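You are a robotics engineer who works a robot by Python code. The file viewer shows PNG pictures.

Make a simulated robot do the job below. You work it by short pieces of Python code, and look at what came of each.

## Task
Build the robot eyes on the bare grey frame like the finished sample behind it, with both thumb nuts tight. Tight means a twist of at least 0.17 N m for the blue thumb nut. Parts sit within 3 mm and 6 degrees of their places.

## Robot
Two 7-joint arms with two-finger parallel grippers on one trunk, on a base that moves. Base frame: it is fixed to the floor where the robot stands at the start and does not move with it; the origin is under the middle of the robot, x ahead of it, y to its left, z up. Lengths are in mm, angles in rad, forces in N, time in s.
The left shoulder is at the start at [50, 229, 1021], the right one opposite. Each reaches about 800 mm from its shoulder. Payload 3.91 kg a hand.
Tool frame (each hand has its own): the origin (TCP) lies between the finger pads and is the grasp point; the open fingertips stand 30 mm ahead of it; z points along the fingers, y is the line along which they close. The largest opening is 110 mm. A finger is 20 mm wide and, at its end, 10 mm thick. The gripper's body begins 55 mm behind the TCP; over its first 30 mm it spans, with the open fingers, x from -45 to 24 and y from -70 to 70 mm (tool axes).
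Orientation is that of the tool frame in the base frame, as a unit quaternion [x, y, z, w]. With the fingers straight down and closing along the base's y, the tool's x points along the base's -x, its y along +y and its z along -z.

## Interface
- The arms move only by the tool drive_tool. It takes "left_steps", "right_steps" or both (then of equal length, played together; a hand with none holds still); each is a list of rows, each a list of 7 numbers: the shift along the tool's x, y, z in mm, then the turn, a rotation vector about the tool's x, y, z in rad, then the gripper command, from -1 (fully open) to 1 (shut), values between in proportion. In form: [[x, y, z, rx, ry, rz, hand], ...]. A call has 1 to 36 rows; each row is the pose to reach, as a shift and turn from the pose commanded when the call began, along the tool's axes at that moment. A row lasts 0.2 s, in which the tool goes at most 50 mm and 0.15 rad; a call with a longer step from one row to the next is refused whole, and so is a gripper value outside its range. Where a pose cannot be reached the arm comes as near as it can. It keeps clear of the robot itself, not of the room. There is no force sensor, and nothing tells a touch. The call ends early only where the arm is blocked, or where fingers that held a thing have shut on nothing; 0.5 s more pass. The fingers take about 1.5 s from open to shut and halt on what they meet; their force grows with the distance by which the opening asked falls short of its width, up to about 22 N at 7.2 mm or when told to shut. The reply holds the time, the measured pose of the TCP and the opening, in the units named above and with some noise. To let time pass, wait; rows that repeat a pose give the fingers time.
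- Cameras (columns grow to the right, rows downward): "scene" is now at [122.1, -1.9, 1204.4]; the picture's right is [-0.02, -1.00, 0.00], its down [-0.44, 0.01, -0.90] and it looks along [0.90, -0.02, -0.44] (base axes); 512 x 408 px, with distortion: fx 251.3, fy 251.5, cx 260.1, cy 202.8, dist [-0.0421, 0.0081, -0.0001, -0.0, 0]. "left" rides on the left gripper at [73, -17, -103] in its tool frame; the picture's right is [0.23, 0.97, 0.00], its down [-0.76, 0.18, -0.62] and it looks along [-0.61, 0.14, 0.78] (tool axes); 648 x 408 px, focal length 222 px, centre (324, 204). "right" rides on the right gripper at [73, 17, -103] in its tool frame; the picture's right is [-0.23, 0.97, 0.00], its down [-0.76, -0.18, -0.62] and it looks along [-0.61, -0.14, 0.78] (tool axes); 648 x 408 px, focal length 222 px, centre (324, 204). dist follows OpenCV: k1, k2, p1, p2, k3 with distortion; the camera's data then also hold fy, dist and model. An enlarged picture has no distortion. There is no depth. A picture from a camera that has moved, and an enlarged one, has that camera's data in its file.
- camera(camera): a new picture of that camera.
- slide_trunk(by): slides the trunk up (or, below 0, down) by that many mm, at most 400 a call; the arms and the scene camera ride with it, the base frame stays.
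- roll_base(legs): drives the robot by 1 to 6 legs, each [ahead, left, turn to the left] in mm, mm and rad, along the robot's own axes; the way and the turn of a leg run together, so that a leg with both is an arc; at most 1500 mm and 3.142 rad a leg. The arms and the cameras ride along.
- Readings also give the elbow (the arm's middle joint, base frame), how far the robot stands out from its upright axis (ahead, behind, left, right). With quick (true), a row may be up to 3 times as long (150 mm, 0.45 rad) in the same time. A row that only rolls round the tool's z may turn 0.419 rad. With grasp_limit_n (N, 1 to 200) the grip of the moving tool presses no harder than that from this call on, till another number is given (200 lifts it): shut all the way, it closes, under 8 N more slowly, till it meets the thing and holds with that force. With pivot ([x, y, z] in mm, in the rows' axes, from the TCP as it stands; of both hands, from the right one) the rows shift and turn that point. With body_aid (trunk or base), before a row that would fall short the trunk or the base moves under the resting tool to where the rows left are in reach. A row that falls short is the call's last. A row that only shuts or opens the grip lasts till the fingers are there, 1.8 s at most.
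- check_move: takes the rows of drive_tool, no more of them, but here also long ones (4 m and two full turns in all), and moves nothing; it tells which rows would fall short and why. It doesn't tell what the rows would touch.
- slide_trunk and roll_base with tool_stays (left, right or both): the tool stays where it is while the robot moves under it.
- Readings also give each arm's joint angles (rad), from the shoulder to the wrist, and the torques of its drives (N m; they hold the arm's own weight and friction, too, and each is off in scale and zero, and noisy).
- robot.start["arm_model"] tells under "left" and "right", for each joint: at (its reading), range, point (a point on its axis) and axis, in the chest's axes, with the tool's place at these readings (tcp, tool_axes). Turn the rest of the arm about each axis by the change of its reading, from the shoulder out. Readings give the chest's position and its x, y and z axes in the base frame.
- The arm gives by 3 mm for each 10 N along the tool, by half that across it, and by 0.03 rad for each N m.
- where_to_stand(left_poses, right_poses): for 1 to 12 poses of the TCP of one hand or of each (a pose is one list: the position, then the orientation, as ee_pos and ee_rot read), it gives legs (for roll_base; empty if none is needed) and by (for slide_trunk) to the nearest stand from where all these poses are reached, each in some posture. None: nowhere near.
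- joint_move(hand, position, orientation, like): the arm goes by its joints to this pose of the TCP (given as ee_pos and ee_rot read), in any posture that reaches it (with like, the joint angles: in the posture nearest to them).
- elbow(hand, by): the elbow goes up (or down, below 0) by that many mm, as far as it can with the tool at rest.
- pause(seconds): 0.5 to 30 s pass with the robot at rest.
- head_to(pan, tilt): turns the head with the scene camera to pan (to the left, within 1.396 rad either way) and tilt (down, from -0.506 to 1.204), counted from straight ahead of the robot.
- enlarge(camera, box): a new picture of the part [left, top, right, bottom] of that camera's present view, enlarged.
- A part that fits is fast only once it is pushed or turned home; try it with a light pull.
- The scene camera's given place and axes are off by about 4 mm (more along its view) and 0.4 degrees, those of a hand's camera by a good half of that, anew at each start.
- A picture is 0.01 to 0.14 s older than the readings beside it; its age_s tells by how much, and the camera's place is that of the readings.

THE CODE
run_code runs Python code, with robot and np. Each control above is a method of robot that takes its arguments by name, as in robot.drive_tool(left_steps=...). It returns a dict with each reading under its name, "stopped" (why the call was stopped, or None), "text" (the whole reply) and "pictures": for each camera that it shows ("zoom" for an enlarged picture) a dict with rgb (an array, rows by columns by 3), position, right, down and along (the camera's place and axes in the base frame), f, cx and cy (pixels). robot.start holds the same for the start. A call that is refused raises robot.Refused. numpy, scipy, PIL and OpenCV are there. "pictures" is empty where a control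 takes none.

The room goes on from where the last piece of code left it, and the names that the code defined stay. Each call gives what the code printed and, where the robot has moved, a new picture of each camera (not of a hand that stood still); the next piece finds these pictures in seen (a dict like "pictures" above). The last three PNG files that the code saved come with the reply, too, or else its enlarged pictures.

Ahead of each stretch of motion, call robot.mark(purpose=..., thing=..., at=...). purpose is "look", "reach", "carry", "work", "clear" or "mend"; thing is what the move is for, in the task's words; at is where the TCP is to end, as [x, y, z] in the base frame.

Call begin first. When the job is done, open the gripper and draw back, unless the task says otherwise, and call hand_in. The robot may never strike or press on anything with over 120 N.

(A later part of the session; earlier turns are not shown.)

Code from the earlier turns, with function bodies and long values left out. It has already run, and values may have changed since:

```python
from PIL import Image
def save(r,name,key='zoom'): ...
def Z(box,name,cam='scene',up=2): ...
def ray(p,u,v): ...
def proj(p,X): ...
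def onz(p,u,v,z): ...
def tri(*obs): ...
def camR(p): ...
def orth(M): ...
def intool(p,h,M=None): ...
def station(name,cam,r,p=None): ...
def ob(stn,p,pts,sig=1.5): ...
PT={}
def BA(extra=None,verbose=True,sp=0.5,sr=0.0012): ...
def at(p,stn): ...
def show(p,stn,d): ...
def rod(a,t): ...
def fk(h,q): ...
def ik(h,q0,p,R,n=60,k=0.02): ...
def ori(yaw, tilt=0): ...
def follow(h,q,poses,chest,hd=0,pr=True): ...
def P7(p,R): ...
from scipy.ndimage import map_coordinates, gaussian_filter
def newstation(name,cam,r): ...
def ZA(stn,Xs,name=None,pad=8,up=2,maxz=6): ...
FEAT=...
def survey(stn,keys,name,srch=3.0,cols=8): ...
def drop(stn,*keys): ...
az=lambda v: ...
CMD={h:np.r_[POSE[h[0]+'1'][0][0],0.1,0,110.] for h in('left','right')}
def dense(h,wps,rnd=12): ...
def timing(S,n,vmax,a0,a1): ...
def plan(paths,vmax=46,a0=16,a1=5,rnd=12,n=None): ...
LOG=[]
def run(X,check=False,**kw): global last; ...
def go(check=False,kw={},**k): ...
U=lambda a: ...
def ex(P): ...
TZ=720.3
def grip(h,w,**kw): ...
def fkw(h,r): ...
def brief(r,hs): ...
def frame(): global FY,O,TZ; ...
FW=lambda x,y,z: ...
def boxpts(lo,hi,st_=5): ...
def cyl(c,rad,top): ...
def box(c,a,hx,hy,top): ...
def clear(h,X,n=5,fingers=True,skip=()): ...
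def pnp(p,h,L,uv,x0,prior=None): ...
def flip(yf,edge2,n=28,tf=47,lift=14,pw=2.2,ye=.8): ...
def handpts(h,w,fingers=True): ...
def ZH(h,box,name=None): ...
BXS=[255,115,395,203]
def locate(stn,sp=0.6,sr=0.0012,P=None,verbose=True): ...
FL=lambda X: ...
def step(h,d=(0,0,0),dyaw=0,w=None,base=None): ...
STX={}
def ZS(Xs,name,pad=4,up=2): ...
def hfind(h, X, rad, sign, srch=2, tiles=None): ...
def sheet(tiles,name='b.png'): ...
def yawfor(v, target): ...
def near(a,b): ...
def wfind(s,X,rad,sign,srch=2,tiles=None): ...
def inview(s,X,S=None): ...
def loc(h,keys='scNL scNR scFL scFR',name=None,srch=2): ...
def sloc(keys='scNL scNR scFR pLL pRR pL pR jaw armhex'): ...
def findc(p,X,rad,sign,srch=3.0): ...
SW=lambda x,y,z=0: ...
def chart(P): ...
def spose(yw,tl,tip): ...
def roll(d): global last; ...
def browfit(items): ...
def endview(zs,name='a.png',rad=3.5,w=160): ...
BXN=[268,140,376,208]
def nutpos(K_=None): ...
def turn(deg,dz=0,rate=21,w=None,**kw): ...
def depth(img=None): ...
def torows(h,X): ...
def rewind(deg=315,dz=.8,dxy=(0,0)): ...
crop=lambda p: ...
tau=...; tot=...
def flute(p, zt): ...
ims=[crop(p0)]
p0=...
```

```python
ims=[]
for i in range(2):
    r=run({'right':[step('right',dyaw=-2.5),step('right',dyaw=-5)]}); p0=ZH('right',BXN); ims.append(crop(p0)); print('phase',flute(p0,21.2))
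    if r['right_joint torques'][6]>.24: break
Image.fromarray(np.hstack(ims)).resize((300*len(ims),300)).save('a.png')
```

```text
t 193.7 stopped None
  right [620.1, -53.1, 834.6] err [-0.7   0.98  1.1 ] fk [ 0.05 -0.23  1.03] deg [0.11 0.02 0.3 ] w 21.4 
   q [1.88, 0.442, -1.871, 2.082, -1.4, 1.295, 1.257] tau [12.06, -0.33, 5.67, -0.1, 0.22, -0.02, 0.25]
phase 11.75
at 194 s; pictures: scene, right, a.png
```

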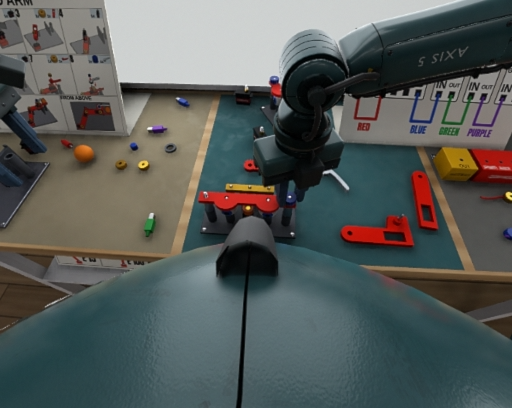

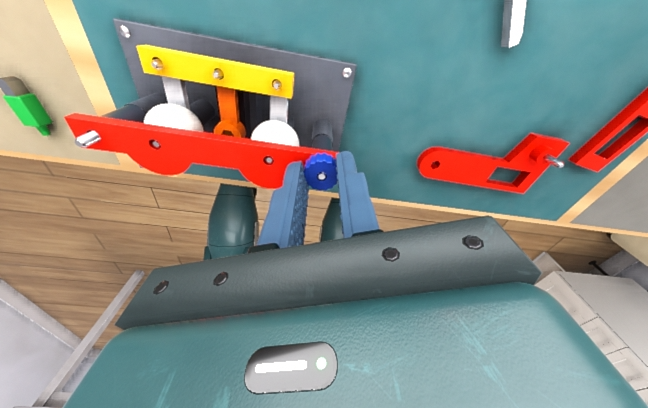

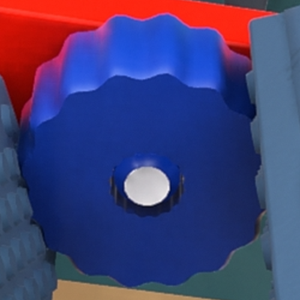

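```python
robot.mark(purpose='clear',thing='blue thumb nut',at=[621,-54,865])
r=run({'right':[step('right',w=34)]}); print('phase after release',flute(ZH('right',BXN),21.2))
c=CMD['right'].copy(); n2=PT['nut2']; print(n2)
path=[[c[0],c[1],866,c[3],0,34],[n2[0]+2,n2[1]+30,835,-96,0,42],[n2[0],n2[1],783,-93,0,42]]
robot.mark(purpose='reach',thing='blue thumb nut',at=[float(n2[0]),float(n2[1]),752])
r=go(right=path,rnd=7)
T,s=loc('right','nut1 nut2 brass3')
hn=ZH('right',[250,100,400,194],'a.png'); print(flute(ZH('right',[268,118,376,186]),T[0][2]-n2[2]))
```

```text
t 194.2 stopped None
  right [620.1, -53.1, 834.7] err [-0.7   0.98  1.2 ] fk [ 0.22 -0.26  1.03] deg [0.  0.  0.3] w 33.9 
   q [1.88, 0.442, -1.871, 2.082, -1.401, 1.295, 1.257] tau [11.58, 0.0, 5.91, -0.2, 0.07, 0.05, 0.04]
phase after release 8.5
[ 592.94 -500.36  731.47]
t 197.7 stopped None
  right [594.3, -499.7, 783.4] err [1.36 0.66 0.4 ] fk [-0.51  0.12  0.38] deg [ 0.01  0.32 -0.24] w 42.6 
   q [1.948, 1.744, -2.051, 1.913, -1.665, 1.494, -1.323] tau [4.13, -4.44, 6.42, 1.47, 0.03, 0.0, -0.04]
not seen: ['nut1']
r76 tcp [ 593.43 -499.73  784.25] off [0.5  0.63 1.25] deg [-0.    0.31 -0.26] sd [0.1  0.16 0.24] res {'nut2': 0.4, 'brass3': 0.4}
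16.75
at 198 s; pictures: scene, right, a.png
```

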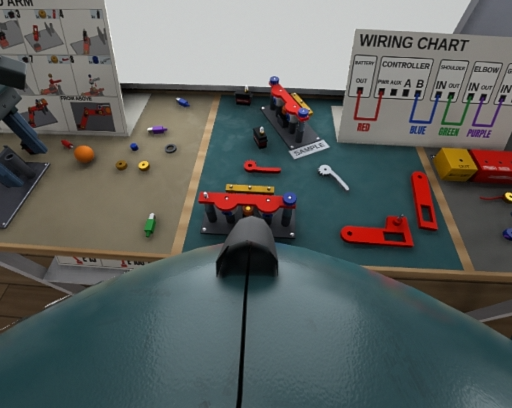

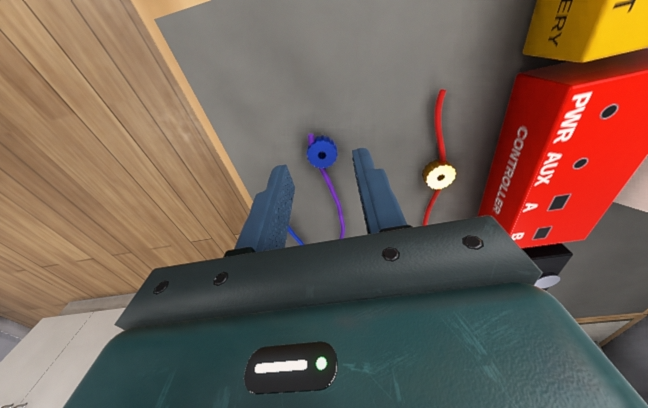

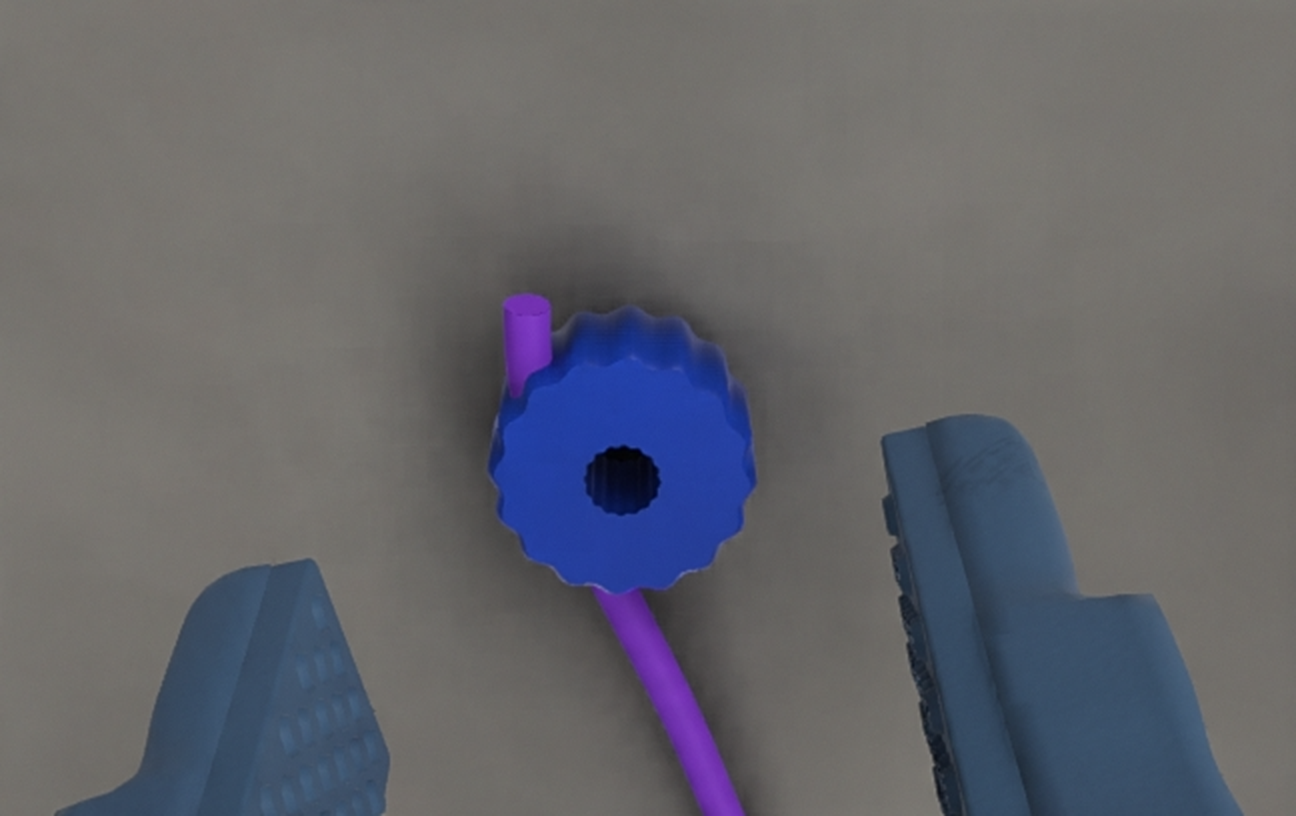

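```python
off=T[0]-CMD['right'][:3]
t=np.r_[n2[:2],TZ+31.9]-off-np.r_[(T[1]@[0,0,26])[:2],0]
r=go(right=[[*t,-93,0,38]],a1=3)
T,s=loc('right','nut2 brass3'); v=T[1].T@(PT['nut2']-T[0]); print(v)
if np.linalg.norm(v[:2])<2:
    r=grip('right',0)
    hole=hfind('right',[v[0],0,v[2]],3.3,-1,2.5); print(hole)
    inh=hole+[0,0,11.05]; yw=66; t=FW(0,72,96)-ori(yw)@inh; c=CMD['right']
    path=[[c[0],c[1],815,c[3],0,0],[t[0]-12,t[1]-200,874,yw-45,0,0],[t[0],t[1],868,yw,0,0],[*t,yw,0,0]]
    X=plan({'right':path},rnd=7,vmax=40,a0=8,a1=3)['right']; chk=robot.check_move(right_steps=torows('right',X))['text']; print(len(X),chk,X[:4,2])
    robot.mark(purpose='carry',thing='blue thumb nut',at=[float(t[0]),float(t[1]),float(t[2]-10)])
    r=run({'right':X[:3]})
sheet([np.zeros((8,8,3),np.uint8)])
```

```text
t 198.8 stopped None
  right [592.9, -500.7, 752.2] err [0.31 0.29 1.15] fk [-0.46  0.32  1.05] deg [ 0.01  0.32 -0.24] w 39.5 
   q [1.888, 1.724, -2.105, 1.892, -1.686, 1.379, -1.321] tau [3.87, -4.36, 6.14, 1.39, 0.04, -0.05, -0.04]
r77 tcp [ 592.34 -500.72  752.8 ] off [-0.25  0.27  1.75] deg [-0.01  0.3  -0.28] sd [0.08 0.15 0.2 ] res {'nut2': 0.5, 'brass3': 0.6}
[ 0.4   0.69 21.33]
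t 199.6 stopped None
  right [592.9, -500.6, 752.0] err [0.31 0.39 0.95] fk [-0.73  0.32  0.78] deg [-0.07  0.25  0.16] w 22.2 
   q [1.887, 1.724, -2.105, 1.892, -1.686, 1.379, -1.326] tau [4.22, -4.0, 6.26, 1.29, 0.09, 0.05, -0.02]
[ 0.04  0.01 21.33]
31 every row is in reach [758.77 774.19 797.32 816.1 ]
t 200.6 stopped None
  right [592.3, -499.6, 798.8] err [-0.29  1.39  1.48] fk [-0.02 -0.16  0.45] deg [0.   0.16 0.16] w 22.2 
   q [1.92, 1.747, -1.979, 1.918, -1.648, 1.532, -1.332] tau [4.25, -4.65, 6.21, 0.82, 0.13, 0.08, -0.06]
at 201 s; pictures: scene, right, b.png
```

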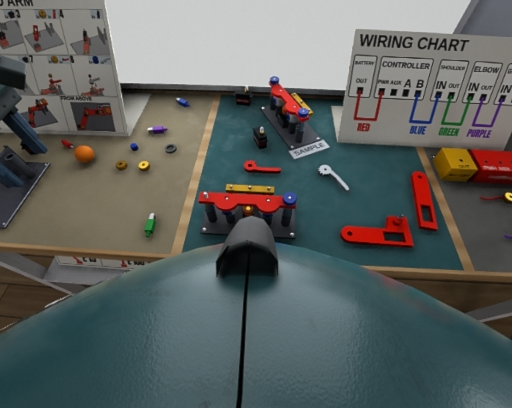

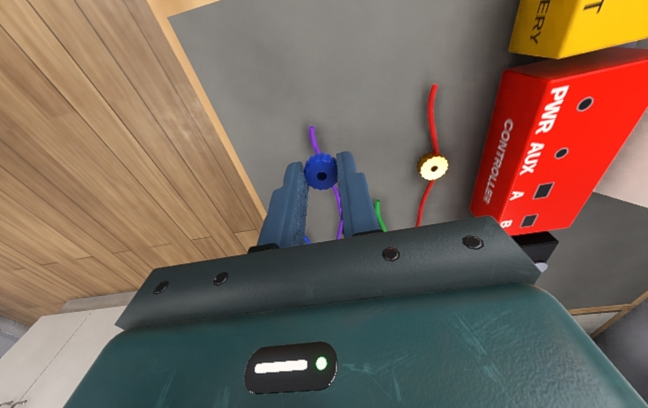

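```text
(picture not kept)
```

```python
r=run({'right':X[3:]}); print(r.get("right joints allow a turn about the tool's z of"))
K='scNL scFL scNR pL pR mM mL brass1 brass2 jaw'
b=nutpos()
hn=ZH('right',BXS); Image.fromarray(hn['rgb']).save('a.png')
```

```text
t 206.7 stopped None
  right [628.8, 92.0, 849.4] err [-0.96  1.84  0.62] fk [-0.34  1.09  0.54] deg [ 0.19  0.12 -0.24] w 22.2 
   q [1.782, -0.003, -1.712, 1.662, -1.37, 1.41, -2.655] tau [12.74, 0.37, 6.41, -0.37, 0.1, 0.08, -0.02]
[6.109, -0.349]
not seen: ['brass1', 'brass2']
r78 tcp [629.75  91.13 849.6 ] off [-0.02  0.98  0.82] deg [ 0.12  0.13 -0.18] sd [0.11 0.1  0.18] res {'scNL': 0.2, 'scFL': 0.5, 'pL': 2.1, 'mM': 2.2, 'mL': 2.3, 'jaw': 1.1}
   nut bottom [-0.16 73.04 96.82] in-hand change [-0.01 -0.02  0.  ]
at 207 s; pictures: scene, right, a.png
```

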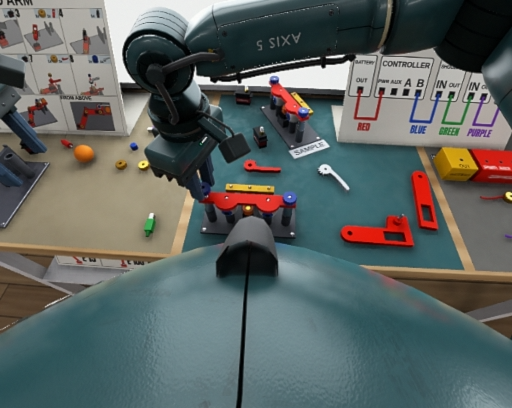

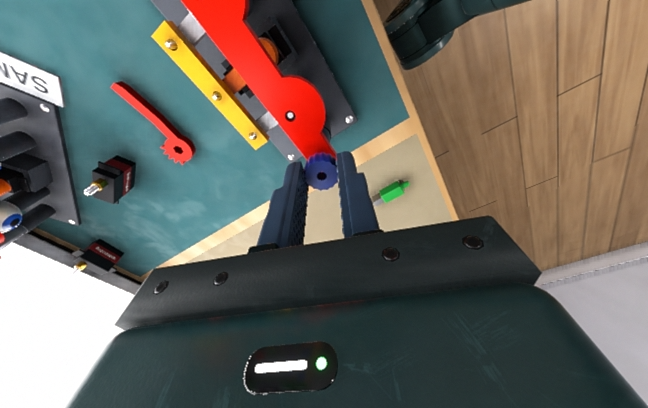

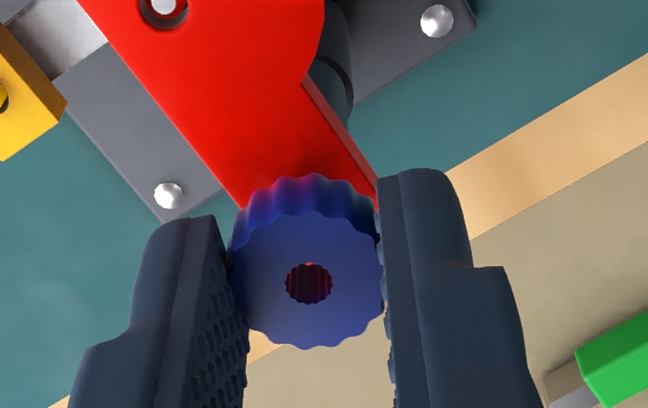

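```python
K='scNL scFL pL pR jaw'
r=run({'right':[step('right',(.15,-1.05,-d)) for d in(1.2,2.6,4.5,7)]})
b=nutpos()
if b[2]<90.6:
    e=b-[0,72,85.0]
    r=run({'right':[step('right',(-.6*e[0],-.6*e[1],-e[2]*f)) for f in(.4,.75,1)]})
    b=nutpos(); ims=[crop(ZH('right',BXN))]
    if b[2]<86.4:
        robot.mark(purpose='work',thing='blue thumb nut',at=[float(v) for v in FW(0,72,114)])
        chk=robot.check_move(right_steps=torows('right',[step('right',dyaw=-21*i) for i in range(1,16)]))['text']; print(chk)
        if chk.startswith('every'):
            r=turn(-315,-.8,grasp_limit_n=15); ims.append(crop(ZH('right',BXN))); b=nutpos('scNL scFL brass1 brass2 jaw')
    Image.fromarray(np.hstack(ims)).save('a.png')
```

```text
t 207.8 stopped None
  right [629.6, 89.6, 841.1] err [-0.25  0.5  -0.68] fk [-0.2   0.36  0.05] deg [ 0.25  0.03 -0.24] w 22.2 
   q [1.77, 0.0, -1.724, 1.667, -1.382, 1.4, -2.653] tau [12.54, 0.54, 6.12, -0.48, 0.03, 0.11, -0.07]
r79 tcp [629.95  89.6  842.45] off [0.1  0.5  0.66] deg [ 0.23  0.03 -0.23] sd [0.1  0.1  0.22] res {'scNL': 0.5, 'scFL': 0.4, 'pL': 0.4, 'jaw': 0.3}
   nut bottom [ 0.2  71.59 89.66] in-hand change [0.03 0.   0.  ]
t 208.6 stopped None
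  right [630.8, 89.2, 838.5] err [ 1.05 -0.15  1.38] fk [-0.39  0.5   1.17] deg [0.1  0.06 0.01] w 21.3 
   q [1.765, -0.003, -1.73, 1.667, -1.389, 1.395, -2.651] tau [11.85, 1.28, 5.78, -0.46, -0.08, -0.07, -0.08]
not seen: ['pL']
r80 tcp [629.8   89.75 838.36] off [0.06 0.4  1.24] deg [ 0.13  0.12 -0.13] sd [0.16 0.18 0.23] res {'scNL': 0.9, 'scFL': 0.2, 'jaw': 0.8}
   nut bottom [-0.01 71.67 85.58] in-hand change [-0.63  0.    0.  ]
every row is in reach
t 212.2 stopped None
  right [629.1, 89.3, 837.6] err [-0.65 -0.05  1.28] fk [0.31 0.77 0.73] deg [ 0.09 -0.06 -0.22] w 21.4 
   q [2.279, -0.229, -2.217, 1.665, -0.733, 0.885, 2.539] tau [10.46, 3.35, 2.66, -2.09, 0.11, 0.03, -0.03]
not seen: ['scNL', 'brass1', 'brass2']
r81 tcp [629.38  90.31 837.98] off [-0.37  0.95  1.66] deg [ 0.12 -0.08 -0.22] sd [0.21 0.3  0.61] res {'scFL': 0.3}
   nut bottom [-0.32 72.19 85.2 ] in-hand change [0.1  0.05 0.  ]
at 212 s; pictures: scene, right, a.png
```

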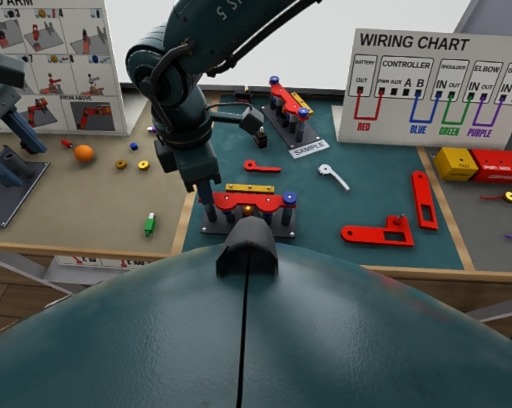

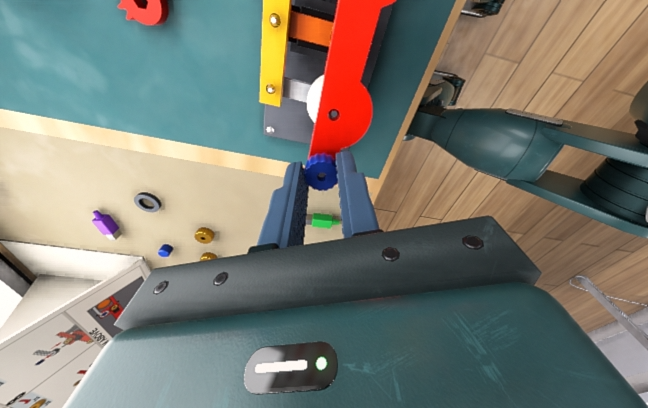

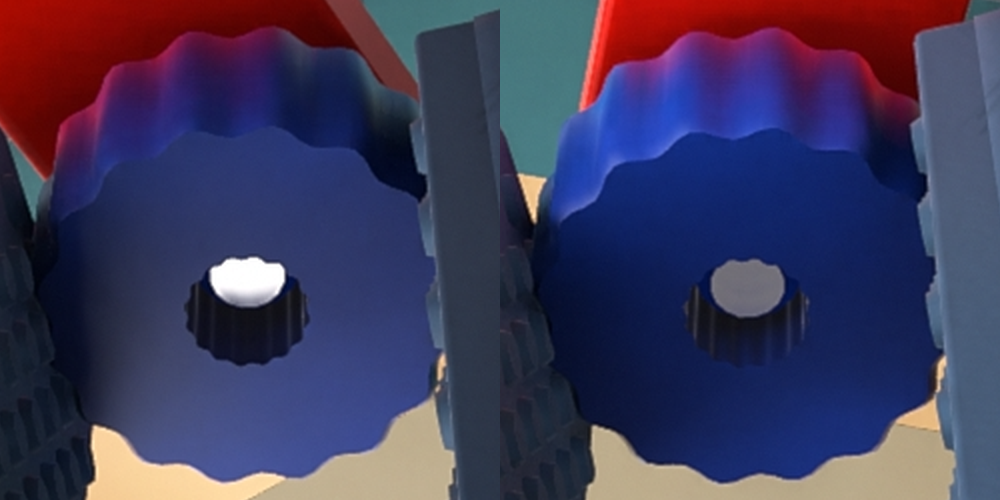

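```python
ims=[]
for i,dz in enumerate((.5,.1,.1)):
    r=rewind(dz=dz,dxy=(.1,.1) if i==0 else (0,0))
    if not r or r['stopped']: break
    r=turn(-315,-.87); ims.append(crop(ZH('right',BXN)))
    if r['stopped'] or r['right_joint torques'][6]>.08: break
Image.fromarray(np.hstack(ims)).resize((400*len(ims),400)).save('a.png')
```

```text
t 217.0 stopped None
  right [628.9, 89.2, 837.3] err [-0.95 -0.25  0.48] fk [ 0.21 -0.18 -0.01] deg [ 0.13  0.22 -0.08] w 21.4 
   q [1.74, 0.0, -1.714, 1.665, -1.41, 1.412, -2.651] tau [12.15, 0.95, 6.52, -0.19, 0.09, 0.08, -0.09]
t 220.8 stopped None
  right [630.4, 89.3, 835.2] err [ 0.55 -0.15 -0.75] fk [0.4  0.24 0.27] deg [ 0.19 -0.13 -0.06] w 21.4 
   q [2.253, -0.213, -2.196, 1.667, -0.78, 0.901, 2.573] tau [11.5, 3.66, 3.65, -2.6, 0.19, -0.04, -0.02]
t 225.4 stopped None
  right [630.2, 89.3, 835.5] err [ 0.35 -0.15 -0.55] fk [-1.57  0.57  1.34] deg [0.07 0.32 0.33] w 21.8 
   q [1.737, 0.0, -1.709, 1.665, -1.414, 1.417, -2.655] tau [13.24, 0.62, 6.16, -0.32, -0.21, 0.18, 0.02]
t 229.1 stopped None
  right [629.5, 90.1, 836.0] err [-0.35  0.65  0.82] fk [-0.2   0.69  0.4 ] deg [ 0.    0.   -0.22] w 21.9 
   q [2.238, -0.206, -2.185, 1.665, -0.801, 0.913, 2.585] tau [11.66, 3.94, 3.61, -2.39, 0.1, -0.06, -0.02]
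t 233.9 stopped None
  right [629.4, 90.3, 836.3] err [-0.45  0.85  1.02] fk [-0.33  0.57  0.46] deg [ 0.19  0.12 -0.08] w 21.9 
   q [1.728, 0.0, -1.707, 1.665, -1.422, 1.419, -2.648] tau [12.54, 0.92, 6.54, -0.08, 0.06, -0.04, -0.03]
t 237.6 stopped None
  right [629.6, 89.8, 834.2] err [-0.25  0.35 -0.21] fk [0.52 0.46 0.99] deg [ 0.06  0.09 -0.06] w 21.9 
   q [2.215, -0.192, -2.166, 1.663, -0.84, 0.934, 2.608] tau [11.56, 3.35, 3.93, -1.93, 0.15, -0.1, -0.01]
at 238 s; pictures: scene, a.png
```

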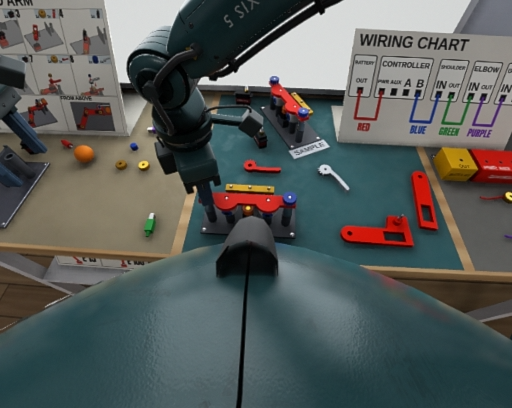

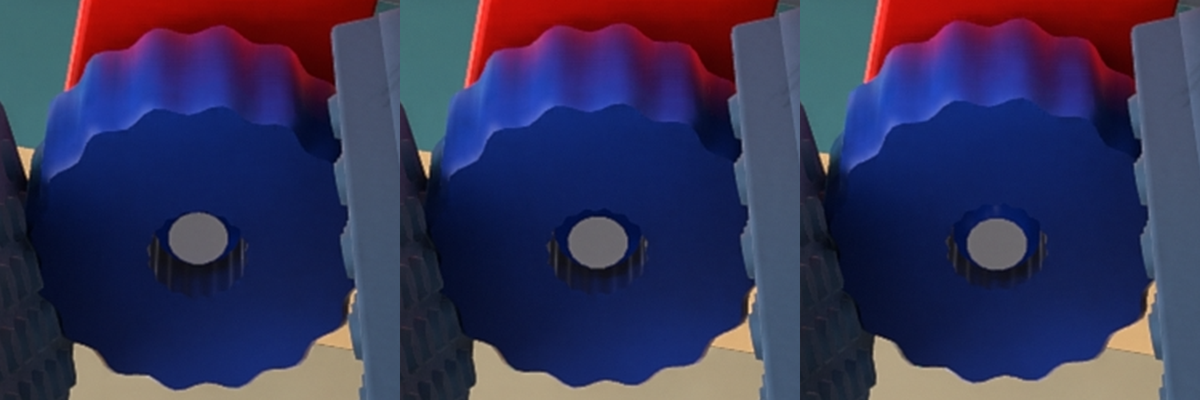

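```python
r=rewind(270,dz=0)
ph=flute(ZH('right',BXN),21.2); print('phase',ph)
r=turn(-150,-.3,grasp_limit_n=200); tot=150
for i in range(9):
    tau=r['right_joint torques'][6]; p0=ZH('right',BXN); ph2=flute(p0,21.2); print('   total',tot,'tau',tau,'phase',ph2)
    slip=(ph-ph2+11.25)%22.5-11.25
    if tau>.22 or abs(slip)>5 or r['stopped']: break
    d=12 if tau<.06 else 6
    r=run({'right':[step('right',dyaw=-d/2),step('right',dyaw=-d)]}); tot+=d
Image.fromarray(crop(p0)).resize((300,300)).save('a.png')
```

```text
t 241.8 stopped None
  right [629.7, 89.9, 834.1] err [-0.15  0.45 -0.31] fk [-0.03  0.6   0.65] deg [-0.02  0.11  0.09] w 21.6 
   q [1.768, -0.009, -1.747, 1.663, -1.386, 1.379, -1.873] tau [12.64, 0.77, 6.33, -0.46, 0.1, 0.19, -0.06]
phase 11.0
t 244.0 stopped None
  right [629.4, 90.3, 833.7] err [-0.45  0.85 -0.41] fk [-0.4   0.45 -0.02] deg [-0.05 -0.15 -0.18] w 21.6 
   q [1.953, -0.058, -1.922, 1.667, -1.199, 1.187, 0.7] tau [12.42, 1.72, 5.62, -1.33, 0.01, -0.05, -0.02]
   total 150 tau -0.02 phase 10.25
t 244.8 stopped None
  right [629.5, 90.3, 833.7] err [-0.35  0.85 -0.41] fk [-0.16  1.11  0.63] deg [ 0.07  0.15 -0.1 ] w 21.6 
   q [1.97, -0.065, -1.937, 1.663, -1.175, 1.171, 0.895] tau [12.72, 1.56, 5.06, -1.5, 0.23, 0.24, 0.02]
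   total 162 tau 0.02 phase 12.0
t 245.5 stopped None
  right [629.4, 90.3, 833.7] err [-0.45  0.85 -0.41] fk [0.76 0.25 0.43] deg [-0.03  0.11  0.18] w 21.6 
   q [1.99, -0.072, -1.957, 1.663, -1.154, 1.152, 1.091] tau [12.52, 1.95, 5.25, -1.45, 0.27, -0.11, 0.03]
   total 174 tau 0.03 phase 11.25
t 246.2 stopped None
  right [629.4, 90.4, 833.7] err [-0.45  0.95 -0.41] fk [-0.29  0.06 -0.11] deg [0.08 0.24 0.29] w 21.6 
   q [2.009, -0.08, -1.976, 1.665, -1.129, 1.131, 1.288] tau [12.44, 2.01, 5.15, -1.52, 0.25, -0.07, 0.14]
   total 186 tau 0.14 phase 15.25
t 246.8 stopped None
  right [629.4, 90.4, 833.6] err [-0.45  0.95 -0.51] fk [-0.86  0.78  0.02] deg [0.11 0.12 0.52] w 21.6 
   q [2.019, -0.086, -1.984, 1.665, -1.117, 1.121, 1.382] tau [12.49, 1.87, 5.19, -1.7, 0.32, 0.04, 0.22]
   total 192 tau 0.22 phase 13.25
t 247.5 stopped None
  right [629.3, 90.4, 833.6] err [-0.55  0.95 -0.51] fk [-0.02  0.68  0.15] deg [0.11 0.12 0.67] w 21.7 
   q [2.03, -0.089, -1.995, 1.665, -1.105, 1.108, 1.48] tau [12.54, 2.19, 4.82, -1.77, 0.27, 0.09, 0.3]
   total 198 tau 0.3 phase 13.0
at 248 s; pictures: scene, right, a.png
```

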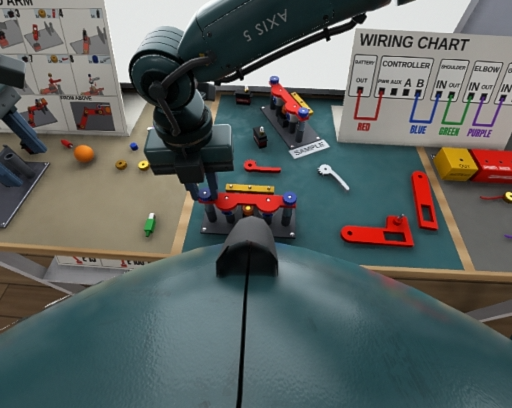

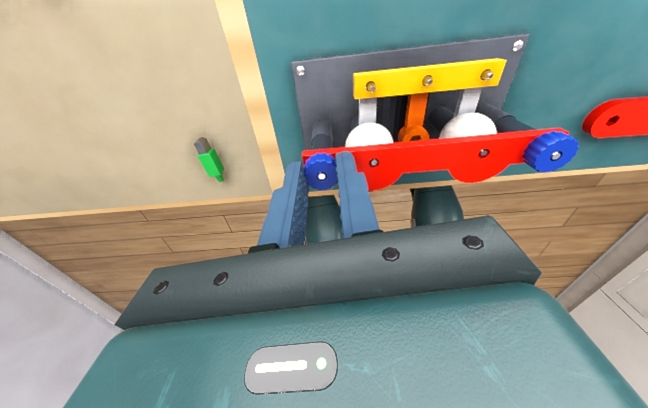

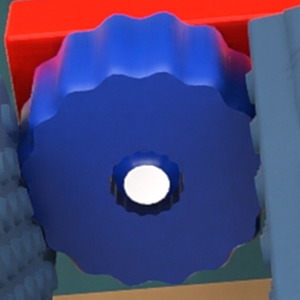

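```python
robot.mark(purpose='clear',thing='blue thumb nut',at=[620,-300,920])
r=run({'right':[step('right',w=34)]})
c=CMD['right'].copy()
r=go(right=[[c[0],c[1],885,c[3],0,36],[620,-300,920,c[3],0,70]],rnd=8)
sloc('pLL pRR jaw armhex sNR brass1 scNR scNL')
sv=ZS([FW(0,95,30),FW(0,-95,105)],'a.png')
ss=ZS([SW(0,90,95),SW(50,-90,0),SW(-30,90,0)],'b.png')
tl=[]
print('lever pins',[FL(wfind('sx',FW(42,y,62),1.25,1,2.5)) for y in(-36,0,36)])
print('nut tops',[FL(wfind('sx',FW(0,y,93.1),3.3,-1,1.5)) for y in(-72,72)])
for k in('jaw','armhex','arm2hex','brass1','brass2','sNR','sFR'):
    if inview('sx',PT[k],STX): print(k,np.round(wfind('sx',PT[k],*FEAT[k],4)-PT[k],1))
print('link corners',proj(sv,np.array([FW(42.2+a,b,57) for a in(-7,7) for b in(46,-46)])))
```

```text
t 248.1 stopped None
  right [629.4, 90.2, 833.6] err [-0.45  0.75 -0.51] fk [-0.25  0.33 -0.07] deg [ 0.11  0.12 -0.02] w 33.4 
   q [2.032, -0.091, -1.997, 1.665, -1.103, 1.108, 1.489] tau [12.78, 2.16, 5.31, -1.56, 0.13, 0.04, 0.02]
t 251.2 stopped None
  right [620.3, -301.1, 919.2] err [ 0.3 -1.1 -0.8] fk [0.29 0.49 0.58] deg [0.11 0.23 0.21] w 70.1 
   q [2.381, 1.246, -2.152, 2.183, -1.258, 1.599, 0.813] tau [7.02, -5.31, 5.28, -0.72, -0.02, 0.09, 0.0]
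lever pins [array([ 41.77, -36.36,  62.  ]), array([42.11,  0.05, 62.  ]), array([41.83, 35.5 , 62.  ])]
nut tops [array([ -0.22, -71.97,  93.1 ]), array([-0.17, 71.99, 93.1 ])]
jaw [-0.1 -0.   0. ]
armhex [ 0.1 -0.1  0. ]
arm2hex [ 0.2 -0.3  0. ]
brass1 [ 0.1  0.  -0. ]
brass2 [-0.1 -0.1  0. ]
sNR [-0. -0.  0.]
sFR [0.3 0.  0. ]
link corners [[273.64 294.72]
 [709.47 316.49]
 [282.62 242.59]
 [711.42 263.68]]
at 251 s; pictures: scene, right, a.png, b.png
```

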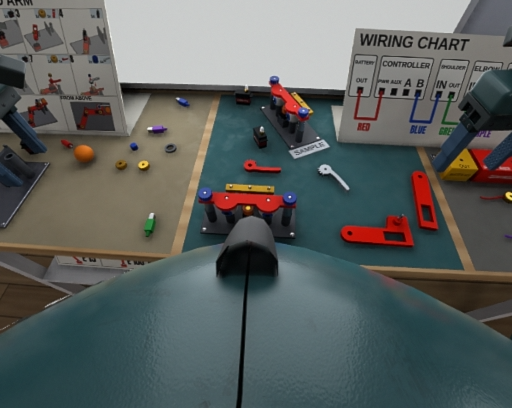

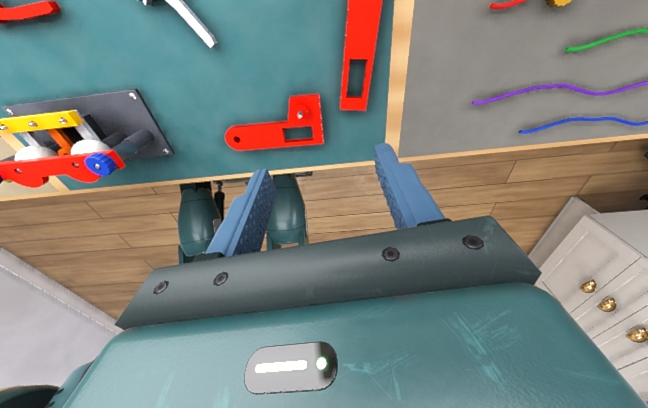

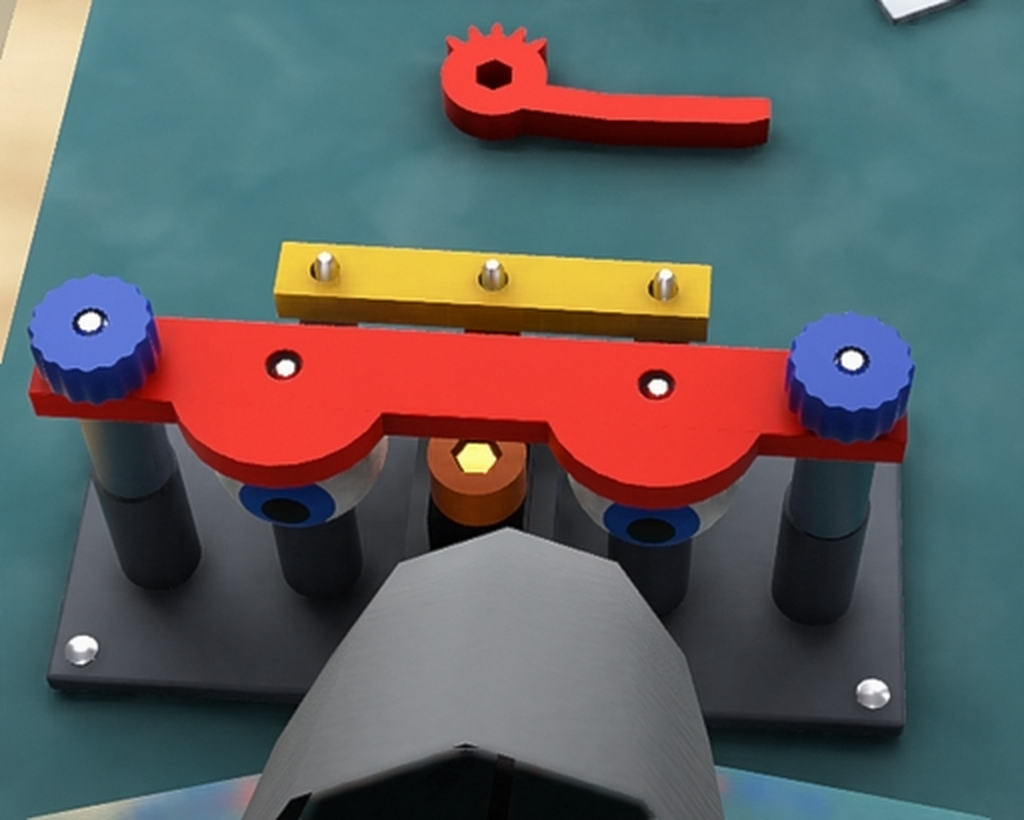

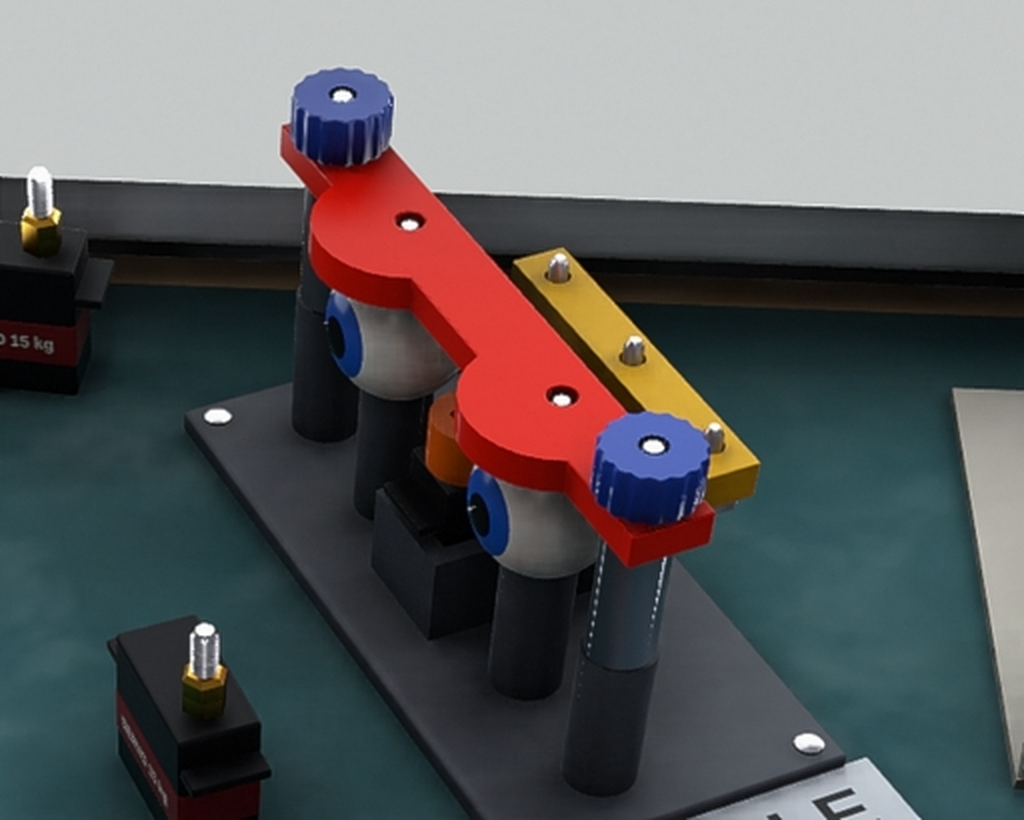

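Request:
hand_in()

```text
Handed in.
```

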